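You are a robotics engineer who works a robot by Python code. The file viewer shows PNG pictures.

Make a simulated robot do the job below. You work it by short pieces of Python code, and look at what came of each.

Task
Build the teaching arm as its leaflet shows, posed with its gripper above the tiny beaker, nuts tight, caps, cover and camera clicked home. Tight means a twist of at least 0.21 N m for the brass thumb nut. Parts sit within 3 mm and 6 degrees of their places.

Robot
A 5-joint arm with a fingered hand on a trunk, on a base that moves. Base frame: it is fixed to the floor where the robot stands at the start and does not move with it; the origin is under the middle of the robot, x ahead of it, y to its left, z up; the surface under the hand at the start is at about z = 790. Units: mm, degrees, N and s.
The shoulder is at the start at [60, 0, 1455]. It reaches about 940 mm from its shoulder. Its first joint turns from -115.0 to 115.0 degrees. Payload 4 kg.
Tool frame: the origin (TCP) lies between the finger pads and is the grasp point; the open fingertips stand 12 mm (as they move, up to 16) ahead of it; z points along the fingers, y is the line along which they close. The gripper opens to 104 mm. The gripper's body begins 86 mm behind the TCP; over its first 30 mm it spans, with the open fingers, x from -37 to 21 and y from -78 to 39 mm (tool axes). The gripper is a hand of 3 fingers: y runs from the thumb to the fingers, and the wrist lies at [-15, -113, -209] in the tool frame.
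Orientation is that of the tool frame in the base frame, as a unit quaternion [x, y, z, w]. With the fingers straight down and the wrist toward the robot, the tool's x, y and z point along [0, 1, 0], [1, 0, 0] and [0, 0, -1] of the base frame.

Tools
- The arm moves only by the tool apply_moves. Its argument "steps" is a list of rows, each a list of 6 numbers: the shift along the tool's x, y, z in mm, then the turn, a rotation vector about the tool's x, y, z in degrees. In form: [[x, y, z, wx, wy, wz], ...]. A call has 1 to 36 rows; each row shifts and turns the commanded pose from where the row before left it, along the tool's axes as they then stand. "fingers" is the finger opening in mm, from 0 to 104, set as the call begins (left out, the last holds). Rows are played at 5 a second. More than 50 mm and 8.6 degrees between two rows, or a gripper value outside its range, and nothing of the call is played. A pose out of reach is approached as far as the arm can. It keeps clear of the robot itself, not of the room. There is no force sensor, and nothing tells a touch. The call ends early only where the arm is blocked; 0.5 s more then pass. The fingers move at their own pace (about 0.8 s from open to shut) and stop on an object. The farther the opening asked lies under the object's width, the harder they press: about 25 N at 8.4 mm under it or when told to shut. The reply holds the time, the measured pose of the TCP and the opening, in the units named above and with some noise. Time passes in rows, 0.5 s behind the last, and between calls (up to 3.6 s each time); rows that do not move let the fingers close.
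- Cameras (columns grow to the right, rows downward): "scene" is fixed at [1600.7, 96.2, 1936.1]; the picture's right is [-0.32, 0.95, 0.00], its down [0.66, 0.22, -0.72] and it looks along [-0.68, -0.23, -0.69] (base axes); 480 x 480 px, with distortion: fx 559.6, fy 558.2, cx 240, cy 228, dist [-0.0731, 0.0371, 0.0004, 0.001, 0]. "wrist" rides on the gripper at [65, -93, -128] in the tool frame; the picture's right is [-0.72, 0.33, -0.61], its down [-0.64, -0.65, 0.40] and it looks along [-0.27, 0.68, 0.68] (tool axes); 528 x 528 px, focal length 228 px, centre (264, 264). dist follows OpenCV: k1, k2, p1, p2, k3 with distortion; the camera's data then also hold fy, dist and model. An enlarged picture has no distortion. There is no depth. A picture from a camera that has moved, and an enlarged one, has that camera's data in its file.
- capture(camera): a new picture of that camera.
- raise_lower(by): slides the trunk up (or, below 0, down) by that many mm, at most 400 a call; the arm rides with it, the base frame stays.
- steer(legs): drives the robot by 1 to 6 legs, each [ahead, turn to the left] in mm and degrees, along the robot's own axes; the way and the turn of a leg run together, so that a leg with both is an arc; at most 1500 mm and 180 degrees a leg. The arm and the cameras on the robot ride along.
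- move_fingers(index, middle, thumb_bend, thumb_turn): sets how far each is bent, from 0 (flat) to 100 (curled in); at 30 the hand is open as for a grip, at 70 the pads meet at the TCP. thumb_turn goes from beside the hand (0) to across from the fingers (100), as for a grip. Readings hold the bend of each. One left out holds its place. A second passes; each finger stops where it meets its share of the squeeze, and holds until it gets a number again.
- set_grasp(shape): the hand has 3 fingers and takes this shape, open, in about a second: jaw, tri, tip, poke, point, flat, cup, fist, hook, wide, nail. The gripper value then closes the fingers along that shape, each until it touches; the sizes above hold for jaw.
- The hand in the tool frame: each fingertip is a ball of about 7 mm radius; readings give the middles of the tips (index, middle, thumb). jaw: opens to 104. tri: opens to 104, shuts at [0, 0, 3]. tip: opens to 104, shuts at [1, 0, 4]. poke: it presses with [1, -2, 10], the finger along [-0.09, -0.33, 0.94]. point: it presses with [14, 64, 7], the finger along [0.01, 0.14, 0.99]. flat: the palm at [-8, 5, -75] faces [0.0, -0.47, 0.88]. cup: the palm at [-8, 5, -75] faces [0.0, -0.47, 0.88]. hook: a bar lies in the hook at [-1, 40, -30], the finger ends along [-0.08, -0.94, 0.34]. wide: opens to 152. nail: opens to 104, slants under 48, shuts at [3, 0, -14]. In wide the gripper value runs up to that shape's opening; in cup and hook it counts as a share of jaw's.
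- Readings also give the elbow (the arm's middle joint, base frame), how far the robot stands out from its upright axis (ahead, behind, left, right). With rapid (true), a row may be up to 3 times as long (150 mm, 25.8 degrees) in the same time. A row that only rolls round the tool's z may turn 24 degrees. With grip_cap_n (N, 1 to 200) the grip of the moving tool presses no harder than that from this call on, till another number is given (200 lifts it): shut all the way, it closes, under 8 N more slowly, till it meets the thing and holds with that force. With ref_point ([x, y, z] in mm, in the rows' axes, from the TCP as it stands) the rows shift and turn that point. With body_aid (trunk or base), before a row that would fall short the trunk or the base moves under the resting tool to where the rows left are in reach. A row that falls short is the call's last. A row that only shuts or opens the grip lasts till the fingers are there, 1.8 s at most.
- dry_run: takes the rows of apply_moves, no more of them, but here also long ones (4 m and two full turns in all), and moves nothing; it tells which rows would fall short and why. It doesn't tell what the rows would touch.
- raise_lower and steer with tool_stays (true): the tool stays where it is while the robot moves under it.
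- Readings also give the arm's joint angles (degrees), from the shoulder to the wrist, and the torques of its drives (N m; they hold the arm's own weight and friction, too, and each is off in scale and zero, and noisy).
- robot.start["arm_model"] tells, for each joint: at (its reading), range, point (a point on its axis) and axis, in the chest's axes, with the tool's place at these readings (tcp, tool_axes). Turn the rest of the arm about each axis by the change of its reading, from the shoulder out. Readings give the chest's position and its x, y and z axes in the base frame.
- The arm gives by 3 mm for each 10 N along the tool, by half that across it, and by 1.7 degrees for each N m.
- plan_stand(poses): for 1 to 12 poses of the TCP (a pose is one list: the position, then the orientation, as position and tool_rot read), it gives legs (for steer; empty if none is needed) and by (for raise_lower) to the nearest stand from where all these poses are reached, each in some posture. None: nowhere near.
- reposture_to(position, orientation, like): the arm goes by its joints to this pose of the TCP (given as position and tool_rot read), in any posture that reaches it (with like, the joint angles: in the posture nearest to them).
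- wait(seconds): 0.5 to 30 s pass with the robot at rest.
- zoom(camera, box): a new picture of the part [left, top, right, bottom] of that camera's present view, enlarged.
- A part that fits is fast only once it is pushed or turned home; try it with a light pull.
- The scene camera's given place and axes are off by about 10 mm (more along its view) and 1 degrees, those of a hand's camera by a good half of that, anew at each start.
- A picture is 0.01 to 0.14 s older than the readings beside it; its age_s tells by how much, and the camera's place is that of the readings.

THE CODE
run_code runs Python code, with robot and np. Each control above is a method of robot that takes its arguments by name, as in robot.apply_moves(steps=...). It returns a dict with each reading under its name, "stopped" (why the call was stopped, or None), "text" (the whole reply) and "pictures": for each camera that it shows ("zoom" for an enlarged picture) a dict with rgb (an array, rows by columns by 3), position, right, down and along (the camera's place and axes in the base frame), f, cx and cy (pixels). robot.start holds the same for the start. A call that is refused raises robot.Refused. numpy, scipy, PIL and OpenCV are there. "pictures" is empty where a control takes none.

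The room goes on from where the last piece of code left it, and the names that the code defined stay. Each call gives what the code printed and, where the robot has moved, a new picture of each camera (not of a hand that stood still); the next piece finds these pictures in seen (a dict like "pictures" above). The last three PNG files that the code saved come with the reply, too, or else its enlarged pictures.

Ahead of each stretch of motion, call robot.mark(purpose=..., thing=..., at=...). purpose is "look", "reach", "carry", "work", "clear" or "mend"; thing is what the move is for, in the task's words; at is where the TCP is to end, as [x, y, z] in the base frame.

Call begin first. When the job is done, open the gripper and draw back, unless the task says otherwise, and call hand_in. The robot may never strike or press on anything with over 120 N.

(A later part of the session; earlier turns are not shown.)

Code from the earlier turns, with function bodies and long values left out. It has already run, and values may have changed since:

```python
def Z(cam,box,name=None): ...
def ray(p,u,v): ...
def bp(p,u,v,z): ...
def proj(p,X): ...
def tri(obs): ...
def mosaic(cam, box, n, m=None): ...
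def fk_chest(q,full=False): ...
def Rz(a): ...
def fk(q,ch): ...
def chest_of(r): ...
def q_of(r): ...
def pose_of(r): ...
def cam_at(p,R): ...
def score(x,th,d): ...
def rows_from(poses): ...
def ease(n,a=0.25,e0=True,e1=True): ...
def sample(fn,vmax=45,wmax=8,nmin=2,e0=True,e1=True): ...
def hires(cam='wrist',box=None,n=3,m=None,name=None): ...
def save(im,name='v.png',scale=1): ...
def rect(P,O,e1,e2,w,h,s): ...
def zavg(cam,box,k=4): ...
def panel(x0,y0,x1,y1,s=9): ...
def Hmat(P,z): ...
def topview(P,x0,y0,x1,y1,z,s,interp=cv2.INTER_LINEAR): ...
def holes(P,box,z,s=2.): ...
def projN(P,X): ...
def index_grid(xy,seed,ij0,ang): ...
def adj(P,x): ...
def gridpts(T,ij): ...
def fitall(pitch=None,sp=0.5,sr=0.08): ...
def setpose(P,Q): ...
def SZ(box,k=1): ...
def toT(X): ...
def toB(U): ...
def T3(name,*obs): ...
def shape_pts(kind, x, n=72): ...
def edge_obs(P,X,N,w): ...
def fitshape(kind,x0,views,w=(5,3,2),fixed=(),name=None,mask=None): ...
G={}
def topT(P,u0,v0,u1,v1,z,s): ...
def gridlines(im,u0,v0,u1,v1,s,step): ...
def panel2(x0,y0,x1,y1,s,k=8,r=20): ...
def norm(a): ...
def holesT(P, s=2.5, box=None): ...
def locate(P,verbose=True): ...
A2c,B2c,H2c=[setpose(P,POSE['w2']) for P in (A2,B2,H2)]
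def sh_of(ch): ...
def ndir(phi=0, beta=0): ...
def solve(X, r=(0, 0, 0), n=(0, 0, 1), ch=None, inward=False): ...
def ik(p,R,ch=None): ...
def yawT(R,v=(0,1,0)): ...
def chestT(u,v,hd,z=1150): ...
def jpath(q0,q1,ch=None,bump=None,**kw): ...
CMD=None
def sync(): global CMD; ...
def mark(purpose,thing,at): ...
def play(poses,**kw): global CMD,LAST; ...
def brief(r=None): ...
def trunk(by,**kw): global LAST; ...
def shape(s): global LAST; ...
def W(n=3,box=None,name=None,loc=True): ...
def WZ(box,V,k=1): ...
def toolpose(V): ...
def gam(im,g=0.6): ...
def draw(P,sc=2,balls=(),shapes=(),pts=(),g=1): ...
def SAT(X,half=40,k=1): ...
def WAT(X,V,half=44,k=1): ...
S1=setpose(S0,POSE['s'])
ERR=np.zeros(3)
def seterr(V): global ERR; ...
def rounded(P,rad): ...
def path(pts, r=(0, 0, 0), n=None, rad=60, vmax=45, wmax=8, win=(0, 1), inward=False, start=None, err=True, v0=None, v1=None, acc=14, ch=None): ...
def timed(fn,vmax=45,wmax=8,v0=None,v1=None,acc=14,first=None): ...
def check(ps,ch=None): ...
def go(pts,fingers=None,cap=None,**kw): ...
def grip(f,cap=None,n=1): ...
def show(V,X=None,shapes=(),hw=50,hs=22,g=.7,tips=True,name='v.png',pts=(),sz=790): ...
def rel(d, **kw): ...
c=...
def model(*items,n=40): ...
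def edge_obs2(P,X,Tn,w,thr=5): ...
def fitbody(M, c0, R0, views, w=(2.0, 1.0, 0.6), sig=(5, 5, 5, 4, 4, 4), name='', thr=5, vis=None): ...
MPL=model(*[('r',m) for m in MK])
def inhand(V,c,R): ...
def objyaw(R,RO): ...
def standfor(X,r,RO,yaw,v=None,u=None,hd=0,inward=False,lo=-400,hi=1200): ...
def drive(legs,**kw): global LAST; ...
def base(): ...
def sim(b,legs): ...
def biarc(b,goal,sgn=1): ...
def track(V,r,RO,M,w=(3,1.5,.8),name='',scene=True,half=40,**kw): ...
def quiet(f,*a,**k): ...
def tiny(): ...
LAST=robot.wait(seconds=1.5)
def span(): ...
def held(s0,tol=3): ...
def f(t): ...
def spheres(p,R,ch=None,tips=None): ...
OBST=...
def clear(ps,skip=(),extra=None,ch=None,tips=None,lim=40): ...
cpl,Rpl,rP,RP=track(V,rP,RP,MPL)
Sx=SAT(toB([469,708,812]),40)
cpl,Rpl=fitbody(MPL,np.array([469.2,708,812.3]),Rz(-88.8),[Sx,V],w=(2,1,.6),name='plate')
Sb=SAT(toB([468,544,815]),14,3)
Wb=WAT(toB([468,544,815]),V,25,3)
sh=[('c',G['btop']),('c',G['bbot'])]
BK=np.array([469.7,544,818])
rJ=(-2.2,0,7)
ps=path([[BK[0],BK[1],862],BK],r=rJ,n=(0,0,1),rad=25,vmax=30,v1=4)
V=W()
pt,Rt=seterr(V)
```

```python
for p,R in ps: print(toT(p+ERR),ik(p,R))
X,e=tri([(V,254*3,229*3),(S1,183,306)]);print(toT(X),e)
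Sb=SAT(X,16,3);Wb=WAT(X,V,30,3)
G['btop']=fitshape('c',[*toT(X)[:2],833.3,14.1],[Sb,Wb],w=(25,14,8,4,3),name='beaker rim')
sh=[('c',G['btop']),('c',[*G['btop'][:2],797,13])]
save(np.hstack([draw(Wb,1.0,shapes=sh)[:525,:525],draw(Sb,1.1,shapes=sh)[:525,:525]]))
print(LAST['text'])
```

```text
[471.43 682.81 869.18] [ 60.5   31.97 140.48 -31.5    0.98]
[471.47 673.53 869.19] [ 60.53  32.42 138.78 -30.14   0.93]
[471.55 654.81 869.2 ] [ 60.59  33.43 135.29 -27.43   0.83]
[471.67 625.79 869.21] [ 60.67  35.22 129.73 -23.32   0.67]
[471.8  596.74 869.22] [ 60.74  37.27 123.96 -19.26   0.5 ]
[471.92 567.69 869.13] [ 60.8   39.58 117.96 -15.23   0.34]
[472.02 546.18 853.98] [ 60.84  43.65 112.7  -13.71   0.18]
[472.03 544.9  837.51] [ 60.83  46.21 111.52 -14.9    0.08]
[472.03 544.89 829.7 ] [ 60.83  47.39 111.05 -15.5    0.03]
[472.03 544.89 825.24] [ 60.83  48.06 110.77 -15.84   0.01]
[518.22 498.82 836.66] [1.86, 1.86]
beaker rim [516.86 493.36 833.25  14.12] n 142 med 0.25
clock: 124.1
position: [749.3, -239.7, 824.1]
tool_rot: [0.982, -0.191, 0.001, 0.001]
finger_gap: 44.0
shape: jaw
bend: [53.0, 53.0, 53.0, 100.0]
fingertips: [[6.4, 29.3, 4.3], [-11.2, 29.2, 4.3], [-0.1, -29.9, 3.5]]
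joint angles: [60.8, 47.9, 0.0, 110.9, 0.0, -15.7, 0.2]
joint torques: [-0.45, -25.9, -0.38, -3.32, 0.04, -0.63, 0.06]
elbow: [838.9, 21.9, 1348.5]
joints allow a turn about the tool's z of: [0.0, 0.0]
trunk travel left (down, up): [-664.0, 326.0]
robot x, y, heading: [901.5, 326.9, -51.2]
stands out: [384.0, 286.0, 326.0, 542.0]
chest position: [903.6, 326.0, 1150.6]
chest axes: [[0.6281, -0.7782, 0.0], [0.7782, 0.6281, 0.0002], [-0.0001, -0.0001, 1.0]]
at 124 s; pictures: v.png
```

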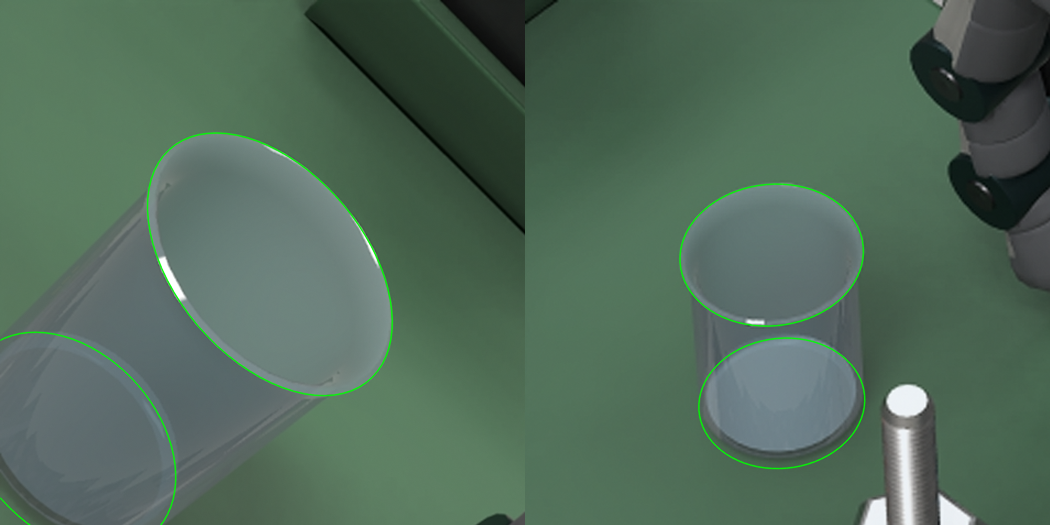

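```python
BK=np.array([516.9,493.4,818]);rJ=(-2.2,0,4)
mark('mend','tiny beaker',toB(BK))
X0=toT(CMD[0]+CMD[1]@rJ+ERR)
ps=path([[X0[0],X0[1],862],[BK[0],BK[1],864],[BK[0],BK[1],856]],r=rJ,n=(0,0,1),rad=15,vmax=16,acc=5,v1=3);check(ps);OBST['tiny']=(517,493.4,797,833.3,14.2);clear(ps)
play(ps,fingers=48);brief()
V=W();pt,Rt=seterr(V)
for t in LAST['fingertips']: print(toT(pt+Rt@np.array(t))-BK)
_=show(V,X=BK+[0,0,25],hw=60,hs=26,shapes=[('c',G['btop'])],sz=500)
```

```text
rows 11 q range [ 56.52  42.84 100.2  -15.84  -0.  ] [ 60.83  48.12 112.18  -5.06   0.01] ok
clear {'tiny': (16, 0, 13), 'elbowpost': (17, 9, 17), 'servoR': (39, 11, 15)}
t 127 T [520.01 495.79 856.8 ] gap 47.4 q [ 56.5  48.1 100.3  -5.2   0.3] yawT -84.3 tips [[5.7, 31.0, 3.9], [-10.5, 30.7, 3.5], [0.1, -32.6, 3.3]] bend [51.0, 51.0, 52.0, 100.0]
   meas-cmd (T) [ 0.09  0.85 -1.24] rot [ 0.17 -0.19 -0.1 ] tq [  0.14 -27.13  -4.65  -0.56  -0.05]
locate n 29 rms 0.78 shift(T) [-2.14  0.21  1.94] rot [-0.13 -0.09 -0.01]
true T [518.62 494.34 859.04] ERR(T) [-1.3  -0.6   1.01] rot err(T) [ 0.13 -0.28 -0.22]
[ 10.42 -29.36  37.12]
[ -5.74 -30.63  37.44]
[-1.32 33.4  37.8 ]
at 127 s; pictures: scene, wrist, v.png
```

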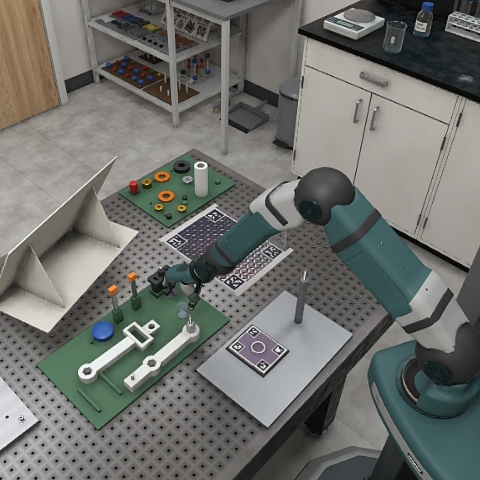

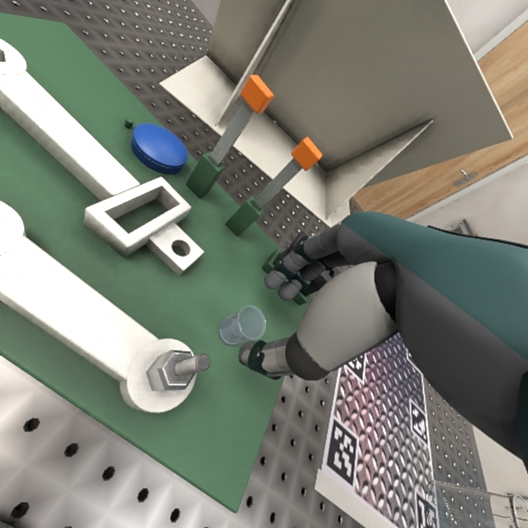

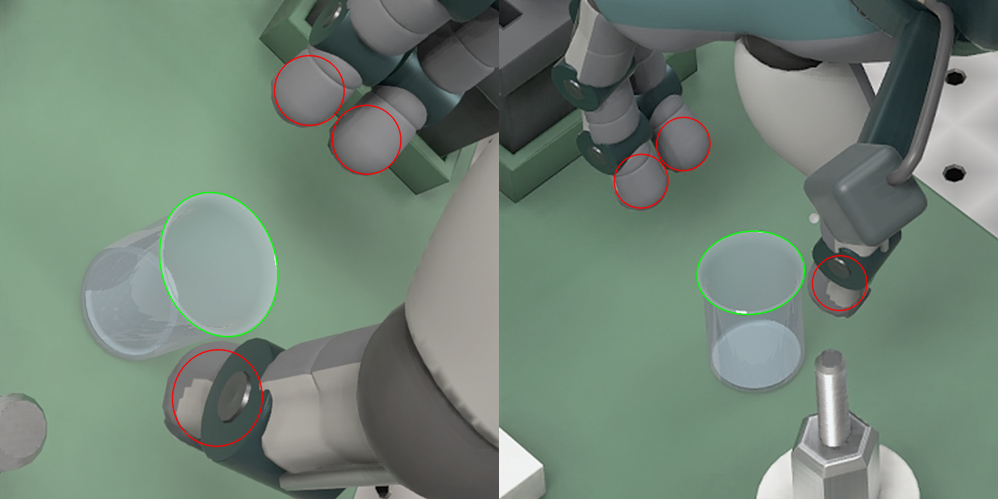

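```python
mark('reach','tiny beaker',toB(BK))
go([[BK[0],BK[1]-0.5,820]],r=rJ,n=(0,0,1),vmax=12,acc=5,v0=4,v1=3);brief()
grip(16,cap=5,n=4);brief()
if not 36<span()<44: tiny();raise Exception('no grip')
s0=span()
mark('carry','tiny beaker',toB([469.5,708,835]))
rel([0,0,30],vmax=10,acc=4,v0=3);brief()
V=W();pt,Rt=seterr(V)
MBK=model(('c',[0,0,0,14.12,]),n=90)
c,R=fitbody(MBK,np.array([BK[0],BK[1],863.3]),np.eye(3),[V,SAT(toB(BK+[0,0,35]),20)],w=(3,1.5,.6),sig=(5,5,5,3,3,.01),name='rim')
a,b=show(V,X=BK+[0,0,30],hw=50,hs=20,shapes=[('x',toB(c+MBK[0]@R.T)),('x',toB(c+(MBK[0]*12.3/14.12-[0,0,36.3])@R.T))],sz=700,tips=False)
```

```text
t 128 T [521.53 494.05 823.4 ] gap 47.4 q [56.4 52.9 98.3 -8.1  0.3] yawT -84.3 tips [[5.7, 31.0, 3.9], [-10.5, 30.7, 3.5], [0.1, -32.6, 3.3]] bend [51.0, 51.0, 52.0, 100.0]
   meas-cmd (T) [1.14 0.33 0.41] rot [ 0.17 -0.19 -0.12] tq [  0.22 -27.81  -3.94  -0.47   0.02]
t 130 T [521.49 494.15 823.4 ] gap 19.9 q [56.5 52.9 98.3 -8.1  0.3] yawT -84.3 tips [[6.1, 15.8, 4.0], [-11.1, 16.7, 3.1], [0.0, -18.7, 3.1]] bend [63.0, 62.0, 62.0, 100.0]
   meas-cmd (T) [1.1  0.42 0.41] rot [ 0.17 -0.19 -0.12] tq [ -0.44 -28.11  -3.89  -0.53  -0.01]
Traceback (most recent call last):
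  File "code57", line 5, in <module>
    if not 36<span()<44: tiny();raise Exception('no grip')
                                ^^^^^^^^^^^^^^^^^^^^^^^^^^
Exception: no grip
at 130 s; pictures: scene, wrist, none.png
```

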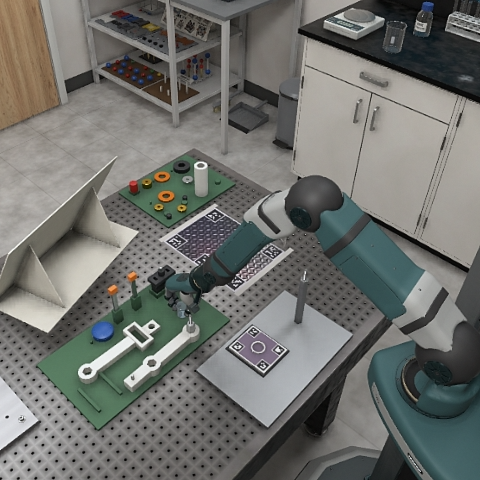

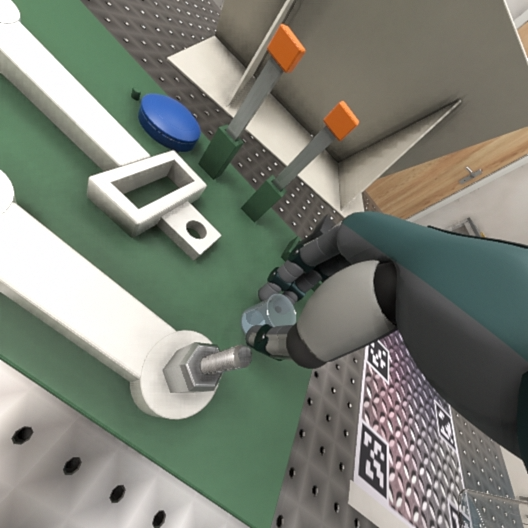

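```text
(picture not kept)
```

```python
V=W();pt,Rt=seterr(V)
MBK=model(('c',[0,0,0,14.12,]),n=90)
c,R=fitbody(MBK,np.array([BK[0],BK[1],833.3]),np.eye(3),[V,SAT(toB(BK+[0,0,10]),20)],w=(3,1.5,.6),sig=(5,5,5,3,3,.01),name='rim')
a,b=show(V,X=BK+[0,0,2],hw=44,hs=16,shapes=[('x',toB(c+MBK[0]@R.T)),('x',toB(c+(MBK[0]*12.3/14.12-[0,0,36.3])@R.T))],sz=700)
```

```text
locate n 21 rms 0.81 shift(T) [-0.83 -0.55 -0.3 ] rot [-0.11  0.08 -0.09]
true T [519.51 492.79 824.19] ERR(T) [-0.87 -0.93  1.19] rot err(T) [ 0.14 -0.19 -0.26]
rim c [515.04 491.27 832.37] yaw -0.00 tilt(u,v) of its z [-1.21 -0.13] inl 102 / 180 med 0.06
at 130 s; pictures: v.png
```

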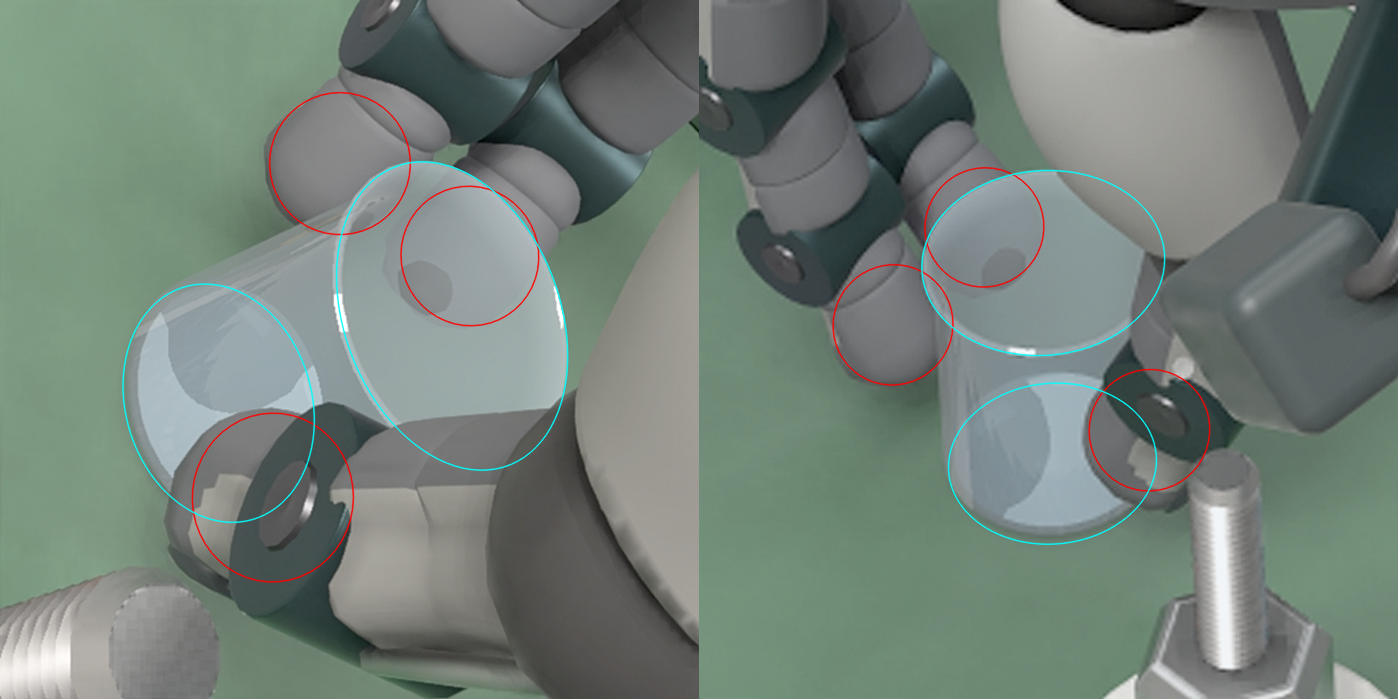

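```python
rB,RB=inhand(V,c,R);s0=span();OBST.pop('tiny')
mark('carry','tiny beaker',toB([469.5,708,840]))
ps=path([[c[0],c[1],880],[475,640,880],[469.5,707.8,876],[469.5,707.8,860]],r=rB,n=(0,0,1),rad=25,vmax=22,acc=5,v0=3,v1=3);check(ps);clear(ps)
play(ps);brief();held(s0)
V=W();pt,Rt=seterr(V)
c,R,rB,RB=track(V,rB,RB,MBK,sig=(3,3,3,3,3,.01),half=20,w=(2,1,.5))
fitbody(MPL,cpl,Rpl,[V],w=(1,.6),sig=(3,3,.01,.01,.01,1),name='plate in wrist')
a,b=show(V,X=[469.5,707.8,838],hw=55,hs=20,shapes=[('x',toB(c+MBK[0]@R.T)),('x',toB(c+(MBK[0]*12.3/14.12-[0,0,36.3])@R.T)),('c',[469.5,707.8,817.6,14.1])],sz=700,tips=False)
```

```text
rows 19 q range [ 56.5   31.02  98.23 -33.82  -0.  ] [ 59.93  53.   143.25  -5.43   0.  ] ok
clear {'elbowpost': (10, 0, 3), 'servo': (39, 0, 0), 'servoR': (34, 0, 16)}
t 135 T [475.17 711.52 851.3 ] gap 20.0 q [ 59.8  33.6 143.3 -34.   -0.2] yawT -87.5 tips [[6.1, 15.8, 4.0], [-11.1, 16.7, 3.1], [1.1, -18.9, 3.2]] bend [63.0, 63.0, 61.0, 100.0]
   meas-cmd (T) [0.28 1.55 0.7 ] rot [ 0.   -0.    0.18] tq [ -0.37 -18.36  -1.61  -0.63  -0.02]
locate n 35 rms 0.64 shift(T) [-0.52 -1.25  1.92] rot [-0.09 -0.05  0.04]
true T [473.74 709.97 852.17] ERR(T) [-1.16 -0.01  1.57] rot err(T) [-0.06 -0.04  0.22]
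 c [469.84 709.17 860.77] yaw -2.94 tilt(u,v) of its z [ 1.65 -0.11] inl 124 / 180 med 0.05
   in hand [-3.92  0.63 -8.61] up [  1.68   0.24 -57.28] moved [ 0.65 -0.43 -0.4 ]
plate in wrist c [469.44 708.02 812.95] yaw -89.02 tilt(u,v) of its z [ 0.01 -0.13] inl 140 / 160 med 0.08
at 135 s; pictures: scene, wrist, v.png
```

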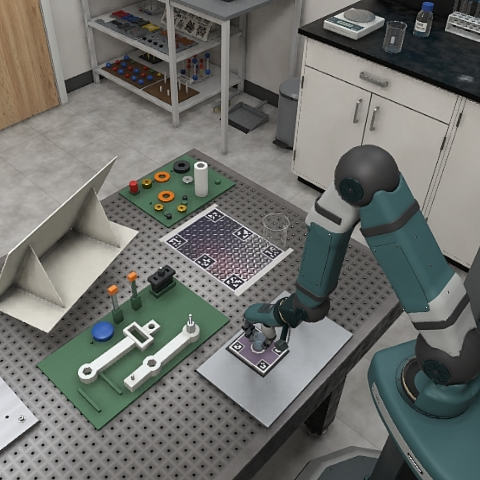

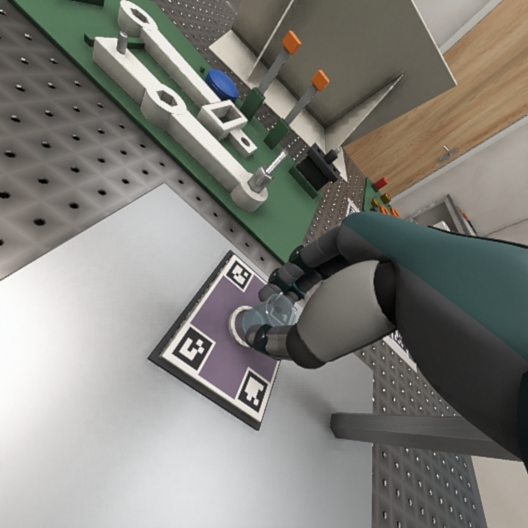

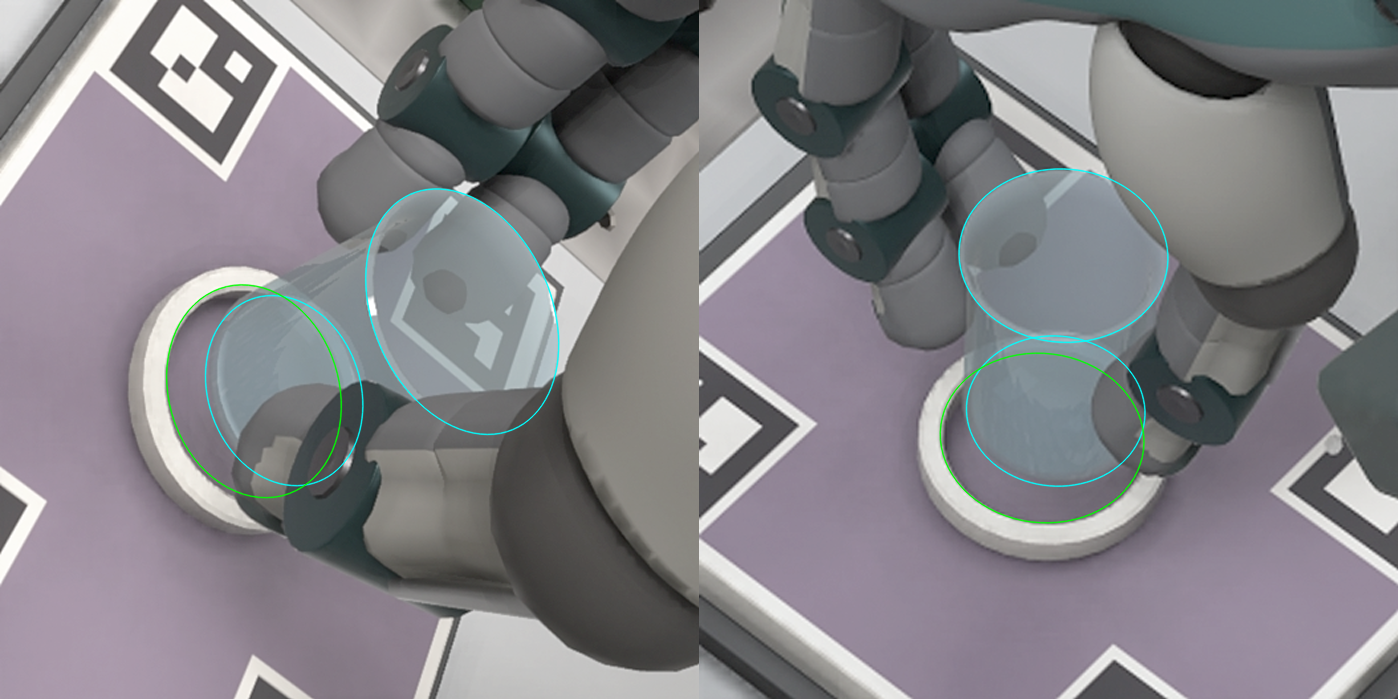

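```python
rel([[0.5,-1.4,-2],[0.5,-1.4,-11.8]],r=rB,vmax=4,rad=1,v0=2,v1=2);brief()
V=W();pt,Rt=seterr(V)
c,R,rB,RB=track(V,rB,RB,MBK,sig=(3,3,3,3,3,.01),half=20,w=(2,1,.5))
a,b=show(V,X=[469.5,707.8,832],hw=55,hs=20,sz=500,tips=False)
```

```text
t 136 T [474.8  708.86 839.7 ] gap 19.3 q [ 59.8  36.3 142.2 -35.5  -0.1] yawT -87.5 tips [[5.7, 14.6, 3.8], [-11.1, 16.7, 3.1], [0.3, -19.2, 4.4]] bend [63.0, 63.0, 62.0, 100.0]
   meas-cmd (T) [-0.59  0.27  0.9 ] rot [ 0.   -0.    0.11] tq [ -0.03 -19.19  -1.89  -0.65  -0.03]
locate n 34 rms 0.44 shift(T) [-2.27 -1.15  0.22] rot [ 0.04 -0.01 -0.01]
true T [474.37 707.53 840.43] ERR(T) [-1.03 -1.06  1.63] rot err(T) [ 0.01 -0.07  0.2 ]
 c [470.32 707.01 849.05] yaw -2.90 tilt(u,v) of its z [1.16 0.27] inl 133 / 180 med 0.05
   in hand [-4.06  0.33 -8.63] up [  1.24  -0.23 -57.29] moved [-0.14 -0.3  -0.02]
at 136 s; pictures: scene, wrist, v.png
```

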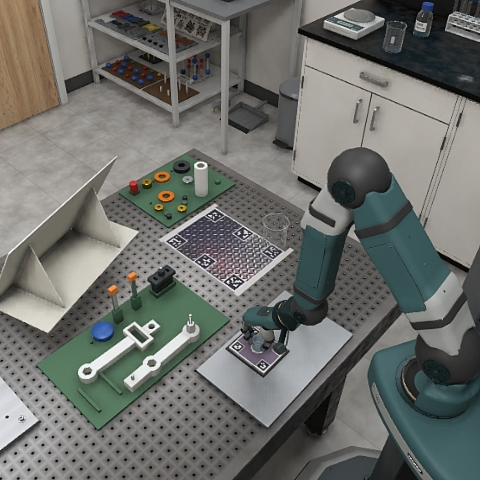

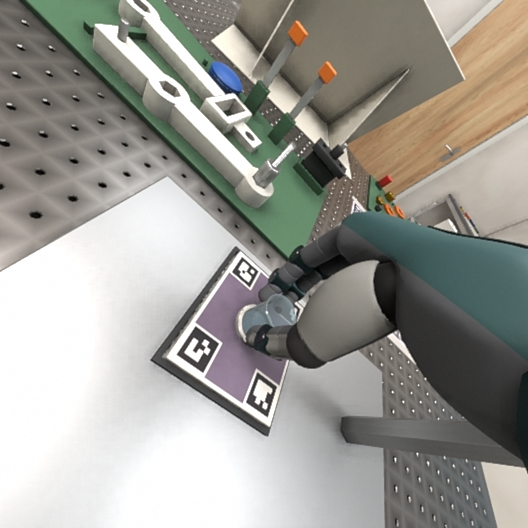

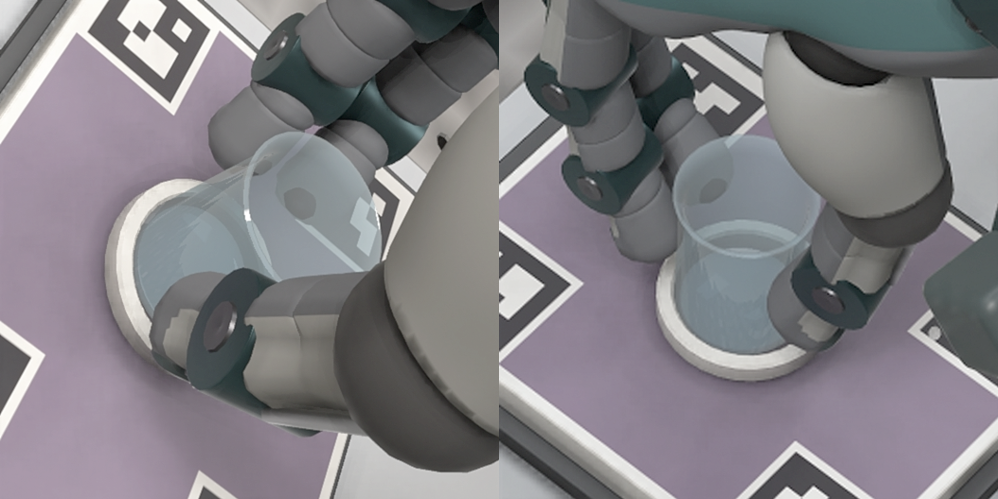

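```python
mark('clear','tiny beaker',toB([470,700,1060]))
grip(48,n=2)
rel([0,0,45],vmax=16,acc=5,v0=3,v1=10)
Sb=SAT(toB([469.5,707.8,832]),16,2)
G['btop']=fitshape('c',[469.5,707.8,849,14.1],[Sb],w=(12,6,3),fixed=(2,3),name='beaker rim');save(draw(Sb,1,shapes=[('c',G['btop'])]),'p1.png')
OBST['tiny']=(469.5,707.8,812,849.5,14.5)
gN=np.array([-259,528,40.])
chN=chestT(*gN);pN,RN=solve(toB([60,95,1060]),(0,0,0),ndir(20),chN);qN=ik(pN,RN,chN);print(qN)
pc,Rc=fk(qN,chest_of(LAST));Xc=toT(pc);print(Xc)
X0=toT(CMD[0])
ps=path([[X0[0],X0[1]-40,1075],[300,620,1075],Xc],n=ndir(20),rad=90,err=False,vmax=40,acc=9,win=(0.35,1));check(ps);clear(ps)
def sweep(legs,n=12,**kw):
    b=base();q=ik(*CMD);ps=[];out=1e9;worst=None
    for a,t in legs:
        for s in np.linspace(0,1,n):
            g=sim(b,[[a*s,t*s]]);c=chestT(*g,z=LAST['chest position'][2]);d=quiet(clear,[fk(q,c)],ch=c,**kw)
            if d<out: out,worst=d,g
        b=sim(b,[[a,t]])
    print('sweep clearance',out,'at',worst,'end',b);return out
```

```text
beaker rim [470.38 707.42 849.    14.1 ] n 70 med 0.27
[103.21  14.76 118.82   5.05  31.16]
[ 110.78  668.04 1060.6 ]
rows 19 q range [ 59.86   0.73 118.82 -27.91   0.  ] [103.22  26.65 144.26  11.95  31.16] ok
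clear {'tiny': (28, 0, 10)}
at 139 s; pictures: scene, wrist, p1.png
```

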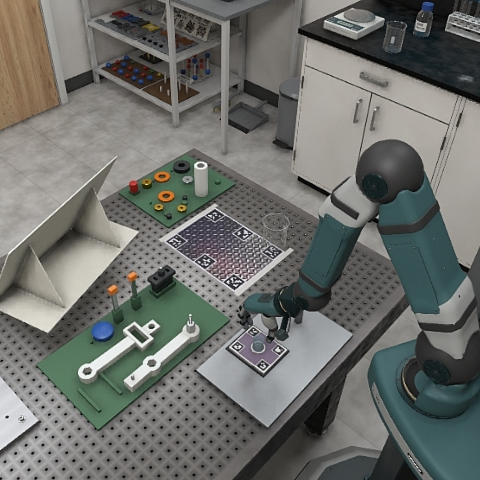

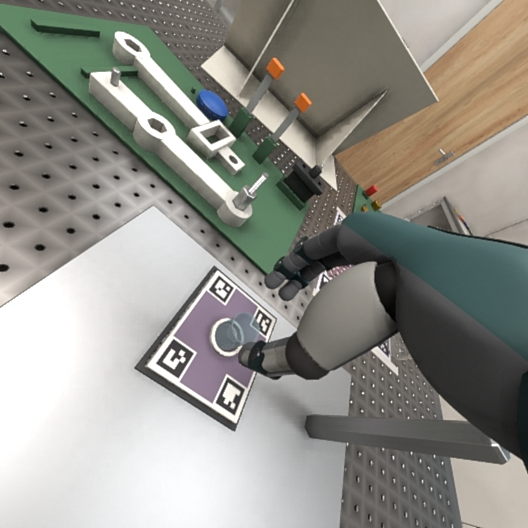

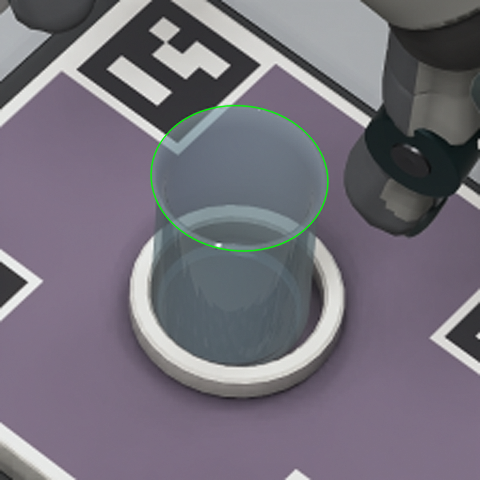

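```python
V=W(name='v10');pt,Rt=seterr(V)
Wp=WAT(toB([330.2,722,965]),V,44,2);Sp=SAT(toB([330.2,722,970]),14,3)
G['stud']=fitshape('c',[330.2,722.1,990.8,3.3],[Sp,A2c],w=(3,2),name='stud top')
G['hex']=fitshape('h',[330.2,722,959.2,8.3,1],[Sp,A2c],w=(3,2),name='hex top')
sh=[('c',G['stud']),('h',G['hex']),('h',[*G['hex'][:2],957,9.6,1]),('c',[*G['stud'][:2],989,4])]
Wf=WAT(toB([330.2,722,810]),V,30,2)
save(np.hstack([draw(Wp,1.1,shapes=sh)[:570,:570],draw(Sp,1.2,shapes=sh)[:570,:570],draw(Wf,1.1,shapes=[('h',[*G['hex'][:2],803,9.6,1])])[:570,:570]]))
play(ps,fingers=70);brief()
b=base()
def route(b,goal_u=-259,goal_v=528,hd=40):
    l1=[-525*np.radians(-b[2]),-b[2]];b1=sim(b,[l1]);R=370
    l2=[-(b1[0]-R-goal_u),0];l3=[-R*np.pi/2,90];b3=sim(b,[l1,l2,l3]);return [l1,l2,l3,[-(b3[1]-goal_v),0],[0,hd-90]]
legs=route(b);print(np.array(legs))
if sweep(legs)>25:
    mark('reach','black spacer',toB([87,33,805]))
    drive(legs);brief()
```

```text
locate n 47 rms 0.34 shift(T) [-2.69 -1.67 -0.3 ] rot [-0.07 -0.1  -0.06]
true T [474.62 707.46 885.88] ERR(T) [-0.77 -1.13  2.08] rot err(T) [-0.05 -0.09  0.22]
stud top [ 331.27  509.6  1140.82    2.05] n 68 med 0.19
hex top [330.16 722.34 959.76   8.63   2.55] n 57 med 0.19
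t 143 T [ 112.15  667.91 1059.6 ] gap 69.7 q [103.   14.7 118.9   5.3  31. ] yawT -155.0 tips [[6.6, 42.2, 4.0], [-10.8, 42.1, 3.8], [-0.3, -42.8, 2.8]] bend [43.0, 43.0, 43.0, 99.0]
   meas-cmd (T) [ 1.38 -0.13 -1.  ] rot [ 0.35 -0.08  0.32] tq [ -0.22 -19.45  -5.04  -0.74  -0.05]
[[-254.8    27.81]
 [ -32.12    0.  ]
 [-581.19   90.  ]
 [-289.93    0.  ]
 [   0.    -50.  ]]
sweep clearance 59 at [-259.    791.57   90.  ] end [-259.  528.   40.]
base [-249.46  802.39   92.29] stopped stopped in leg 4: the robot was blocked (the scanner: something stands in the base's way); the commanded pose is now the measured one
t 151 T [ 288.81  794.01 1060.4 ] gap 69.7 q [103.1  14.7 119.1   4.8  31.3] yawT -35.3 tips [[6.6, 42.2, 4.0], [-10.8, 42.1, 3.8], [-0.3, -42.8, 2.8]] bend [43.0, 43.0, 43.0, 99.0]
   meas-cmd (T) [0. 0. 0.] rot [0. 0. 0.] tq [ -0.32 -18.32  -5.48  -0.67   0.03]
at 151 s; pictures: scene, wrist, v.png
```

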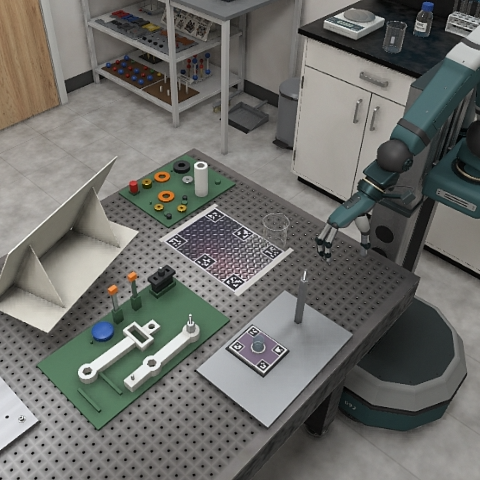

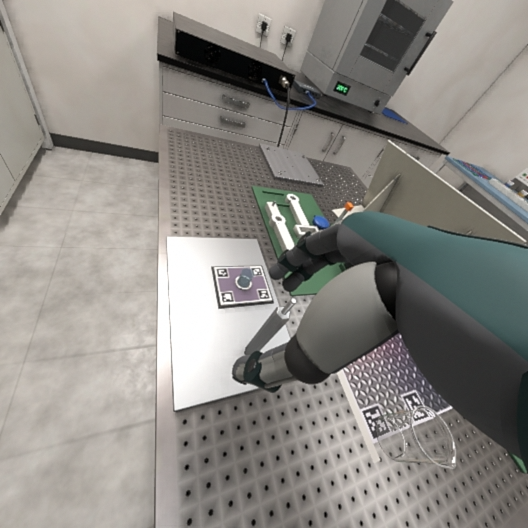

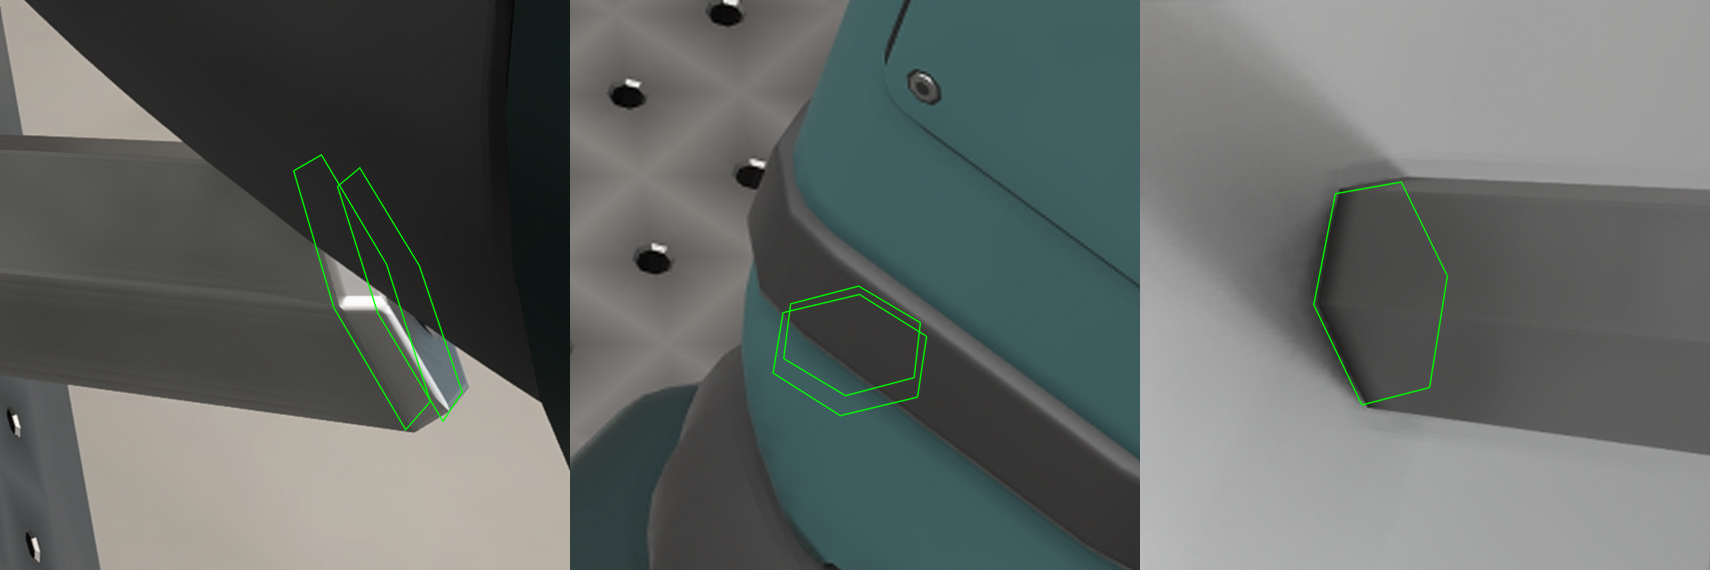

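```python
G['stud']=np.array([330.2,722.2,990.8,4])
for uv in ((320.3,434.4),(333.8,419.4),(304,421.9)): print([toT(bp(S1,*uv,z))[:2] for z in (20,40)])
print(LAST['text'])
Q=SZ([290,280,480,470],2);save(gam(Q['rgb'],.6),'v.png',1.5)
```

```text
[array([148.51, 780.23]), array([158.53, 784.53])]
[array([ 65.74, 781.32]), array([ 76.63, 785.61])]
[array([149.73, 705.94]), array([159.73, 711.02])]
clock: 151.2
position: [678.1, 60.4, 1060.4]
tool_rot: [0.948, 0.266, 0.168, -0.047]
finger_gap: 69.7
shape: jaw
bend: [43.0, 43.0, 43.0, 99.0]
fingertips: [[6.6, 42.2, 4.0], [-10.8, 42.1, 3.8], [-0.3, -42.8, 2.8]]
joint angles: [103.1, 14.7, 0.0, 119.1, 0.0, 4.8, 31.3]
joint torques: [-0.32, -18.32, -0.51, -5.48, -0.04, -0.67, 0.03]
elbow: [313.7, 269.9, 1468.4]
trunk travel left (down, up): [-664.0, 326.0]
robot x, y, heading: [187.4, 281.8, 68.9]
stands out: [286.0, 286.0, 326.0, 586.0]
chest position: [189.0, 283.4, 1150.3]
chest axes: [[0.3585, 0.9335, 0.0], [-0.9335, 0.3585, 0.0], [0.0, 0.0, 1.0]]
stopped in leg 4: the robot was blocked (the scanner: something stands in the base's way); the commanded pose is now the measured one
at 151 s; pictures: v.png
```

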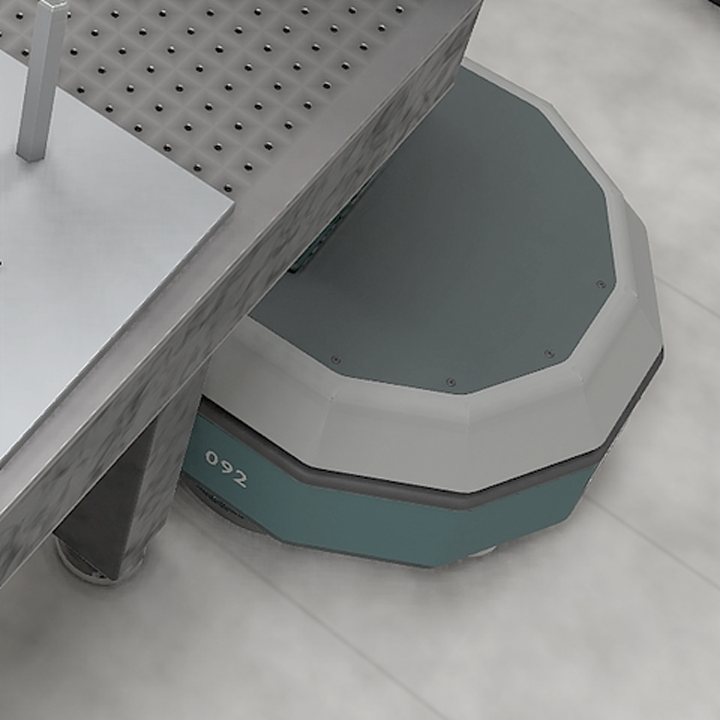

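```python
legs=[[0,-14],[-250,-38]]
if sweep(legs)>25:
    drive(legs);brief()
    shape('tip');brief()
    X=np.array([*G['black'][:2],805.5]);rT=(1,0,4)
    ps=path([X+[0,0,110],X+[0,0,45]],r=rT,n=ndir(35),rad=60,vmax=40,acc=9);check(ps);clear(ps)
    p,R=solve(toB(X),rT,ndir(35));print(yawT(R),ik(p,R));clear([(p-ERR,R)],tips=[[1,42,4],[-9,-4,-46],[1,-42,3]])
    p,R=solve(toB([330.2,722.2,811.5]),rT,ndir(35));print(yawT(R),ik(p,R));clear([(p-ERR,R)],tips=[[1,36,4],[-9,-4,-46],[1,-36,3]])
tiny()
```

```text
sweep clearance 57 at [-249.46  802.39   89.75] end [-374.8   591.36   40.29]
base [-370.71  587.49   40.19] stopped None
t 154 T [ -52.53  158.23 1059.8 ] gap 69.7 q [103.   14.7 119.2   4.8  31.3] yawT -87.5 tips [[6.6, 42.2, 4.0], [-10.8, 42.1, 3.8], [-0.3, -42.8, 2.8]] bend [43.0, 43.0, 43.0, 99.0]
   meas-cmd (T) [0. 0. 0.] rot [0. 0. 0.] tq [  0.32 -17.96  -5.56  -0.75  -0.06]
t 155 T [ -54.22  159.13 1059.1 ] gap 101.4 q [103.1  14.7 119.2   4.8  31.3] yawT -87.4 tips [[-0.2, 58.1, 1.2], [-9.5, -2.9, -42.6], [-0.2, -59.3, 1.5]] bend [30.0, 90.0, 31.0, 99.0]
   meas-cmd (T) [-1.7  0.9 -0.7] rot [-0.04  0.11  0.11] tq [ -0.08 -18.71  -5.2   -0.65  -0.02]
rows 12 q range [ 98.19  14.67  83.47 -13.82  31.38] [103.06  61.2  119.13   4.85  49.32] ok
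clear {}
-95.49516390005552 [ 98.3   67.14  79.92 -16.21  49.32]
clear {}
-32.45870465242927 [ 35.26  60.32  95.92 -25.38  49.32]
clear {'post': (15, 0, 10), 'stud': (23, 0, 10)}
at 155 s; pictures: scene, wrist, none.png
```

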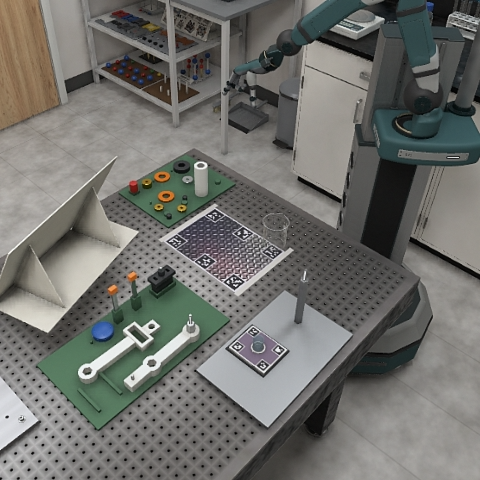

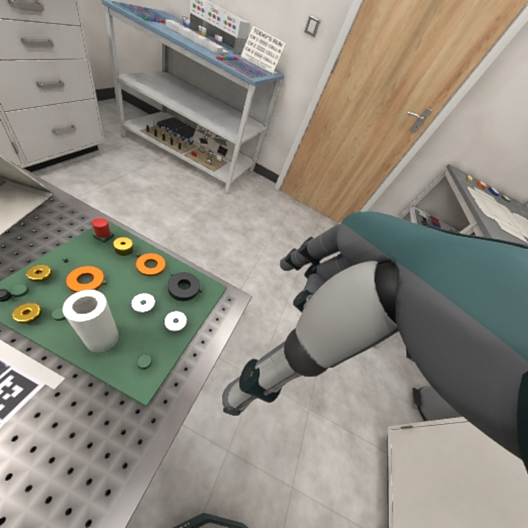

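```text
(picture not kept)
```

```python
V=W(name='v11');pt,Rt=seterr(V)
X=np.array([*G['black'][:2],806.5])
go([X+[-15,10,120],X+[0,0,45]],r=rT,n=ndir(35),rad=60,vmax=40,acc=9,fingers=76);brief()
V=W(name='v12');pt,Rt=seterr(V)
Sx=SAT(toB(X+[0,0,10]),24,2)
print(fitshape('c',G['black'],[V,Sx],w=(3,2)),fitshape('c',[*G['black'][:3],12.15],[V,Sx],w=(3,2)))
for t in LAST['fingertips']: print(toT(pt+Rt@np.array(t))-X)
_=show(V,X=X+[0,0,25],hw=80,hs=26,shapes=[('c',G['black'])],sz=650)
```

```text
locate n 64 rms 0.27 shift(T) [-0.12  0.87 -0.1 ] rot [ 0.07 -0.19  0.05]
true T [ -53.21  157.85 1058.94] ERR(T) [-0.69 -0.39 -0.86] rot err(T) [-0.12 -0.15  0.12]
t 158 T [ 84.02  34.26 853.1 ] gap 79.0 q [ 98.2  61.   83.5 -13.7  49.2] yawT -95.3 tips [[0.5, 43.9, 4.3], [-9.4, -3.6, -46.9], [0.0, -45.6, 3.2]] bend [40.0, 93.0, 39.0, 99.0]
   meas-cmd (T) [-1.01  0.78 -1.96] rot [-0.07  0.03  0.15] tq [ -0.6  -31.75  -4.95  -0.68  -0.05]
locate n 9 rms 0.29 shift(T) [ 0.04 -0.24  0.26] rot [-0.28 -0.21  0.15]
true T [ 84.93  33.37 853.75] ERR(T) [-0.1  -0.11 -1.31] rot err(T) [ 0.12 -0.24  0.16]
[ 86.9   32.02 812.76  28.84] [ 87.9   33.05 813.78  11.9 ]
[ -3.67 -43.4   43.92]
[-36.77   7.27  80.15]
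[ 3.52 45.82 44.76]
at 158 s; pictures: scene, wrist, v.png
```

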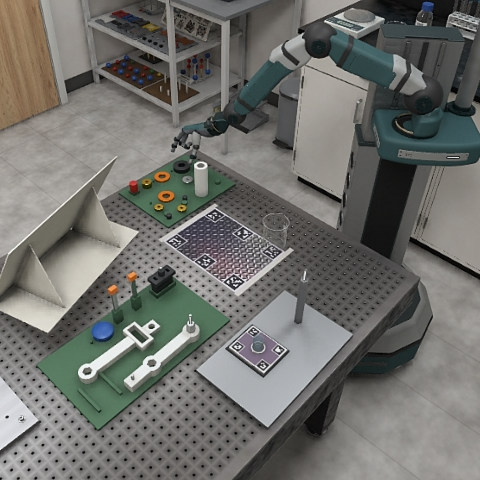

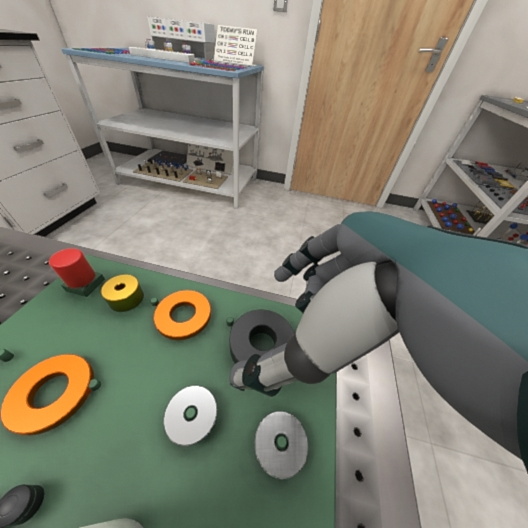

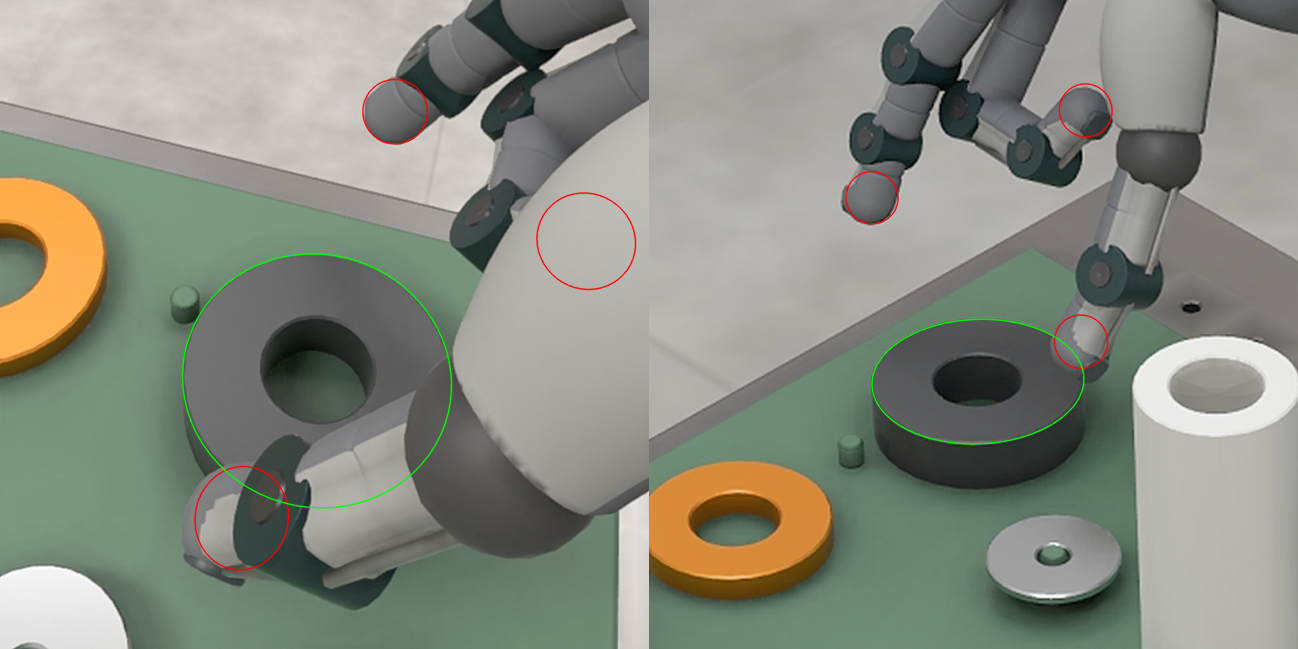

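```python
X=np.array([87.5,32.8,806.8]);rT=(0.5,-0.7,4)
go([X],r=rT,n=ndir(35),vmax=16,acc=5,v0=4,v1=3);brief()
grip(44,cap=8,n=5);brief()
if not 66<span()<74: tiny();raise Exception('no grip')
s0=span()
mark('carry','black spacer',toB([330,722,812]))
rel([0,0,25],vmax=10,acc=4,v0=3);brief();held(s0)
V=W();pt,Rt=seterr(V)
MBL=model(('c',[0,0,0,28.6]),('c',[0,0,0,12.15]),n=72)
c,R=fitbody(MBL,np.array([87.5,32.8,838]),np.eye(3),[V,SAT(toB([87,33,835]),20,2)],w=(3,1.5,.6),sig=(5,5,5,5,5,.01),name='black');rO,RO=inhand(V,c,R);print(rO)
def outl(M,c,R,dz=0): return [('x',toB(c+(M[0][i:i+72]+[0,0,dz])@R.T)) for i in range(0,len(M[0]),72)]
_=show(V,X=c,hw=60,hs=22,shapes=outl(MBL,c,R),sz=600)
```

```text
t 160 T [ 85.32  31.77 810.1 ] gap 79.0 q [ 98.3  66.8  80.  -15.9  49. ] yawT -95.3 tips [[0.5, 43.9, 4.3], [-9.4, -3.6, -46.9], [0.0, -45.6, 3.2]] bend [40.0, 93.0, 39.0, 99.0]
   meas-cmd (T) [ 0.48 -0.7  -1.  ] rot [-0.09  0.13  0.2 ] tq [ -0.32 -31.4   -4.43  -0.86  -0.01]
t 162 T [ 85.22  31.73 810.2 ] gap 51.5 q [ 98.3  66.8  80.  -15.9  49. ] yawT -95.3 tips [[0.1, 30.8, 3.9], [-8.5, -2.6, -55.9], [-0.4, -35.8, 2.6]] bend [51.0, 99.0, 50.0, 100.0]
   meas-cmd (T) [ 0.39 -0.74 -0.9 ] rot [-0.09  0.13  0.2 ] tq [ -0.09 -31.91  -4.77  -0.78   0.  ]
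t 163 T [ 83.07  32.43 834.3 ] gap 51.7 q [ 98.3  63.4  82.1 -14.6  49. ] yawT -95.3 tips [[0.1, 30.8, 3.9], [-9.6, -3.6, -59.2], [-0.4, -35.8, 2.6]] bend [51.0, 100.0, 50.0, 100.0]
   meas-cmd (T) [-1.77 -0.04 -1.8 ] rot [-0.09  0.13  0.2 ] tq [ -0.07 -31.15  -4.9   -0.79  -0.05]
locate n 7 rms 0.16 shift(T) [ 0.36  0.58 -0.55] rot [-0.34 -0.3   0.13]
true T [ 83.5   32.22 835.79] ERR(T) [-1.34 -0.25 -0.31] rot err(T) [ 0.2  -0.11  0.23]
black c [ 86.92  33.57 837.98] yaw 0.00 tilt(u,v) of its z [ 0.61 -0.16] inl 150 / 288 med 0.13
[ 3.95 -1.67  0.1 ]
at 163 s; pictures: scene, wrist, v.png
```

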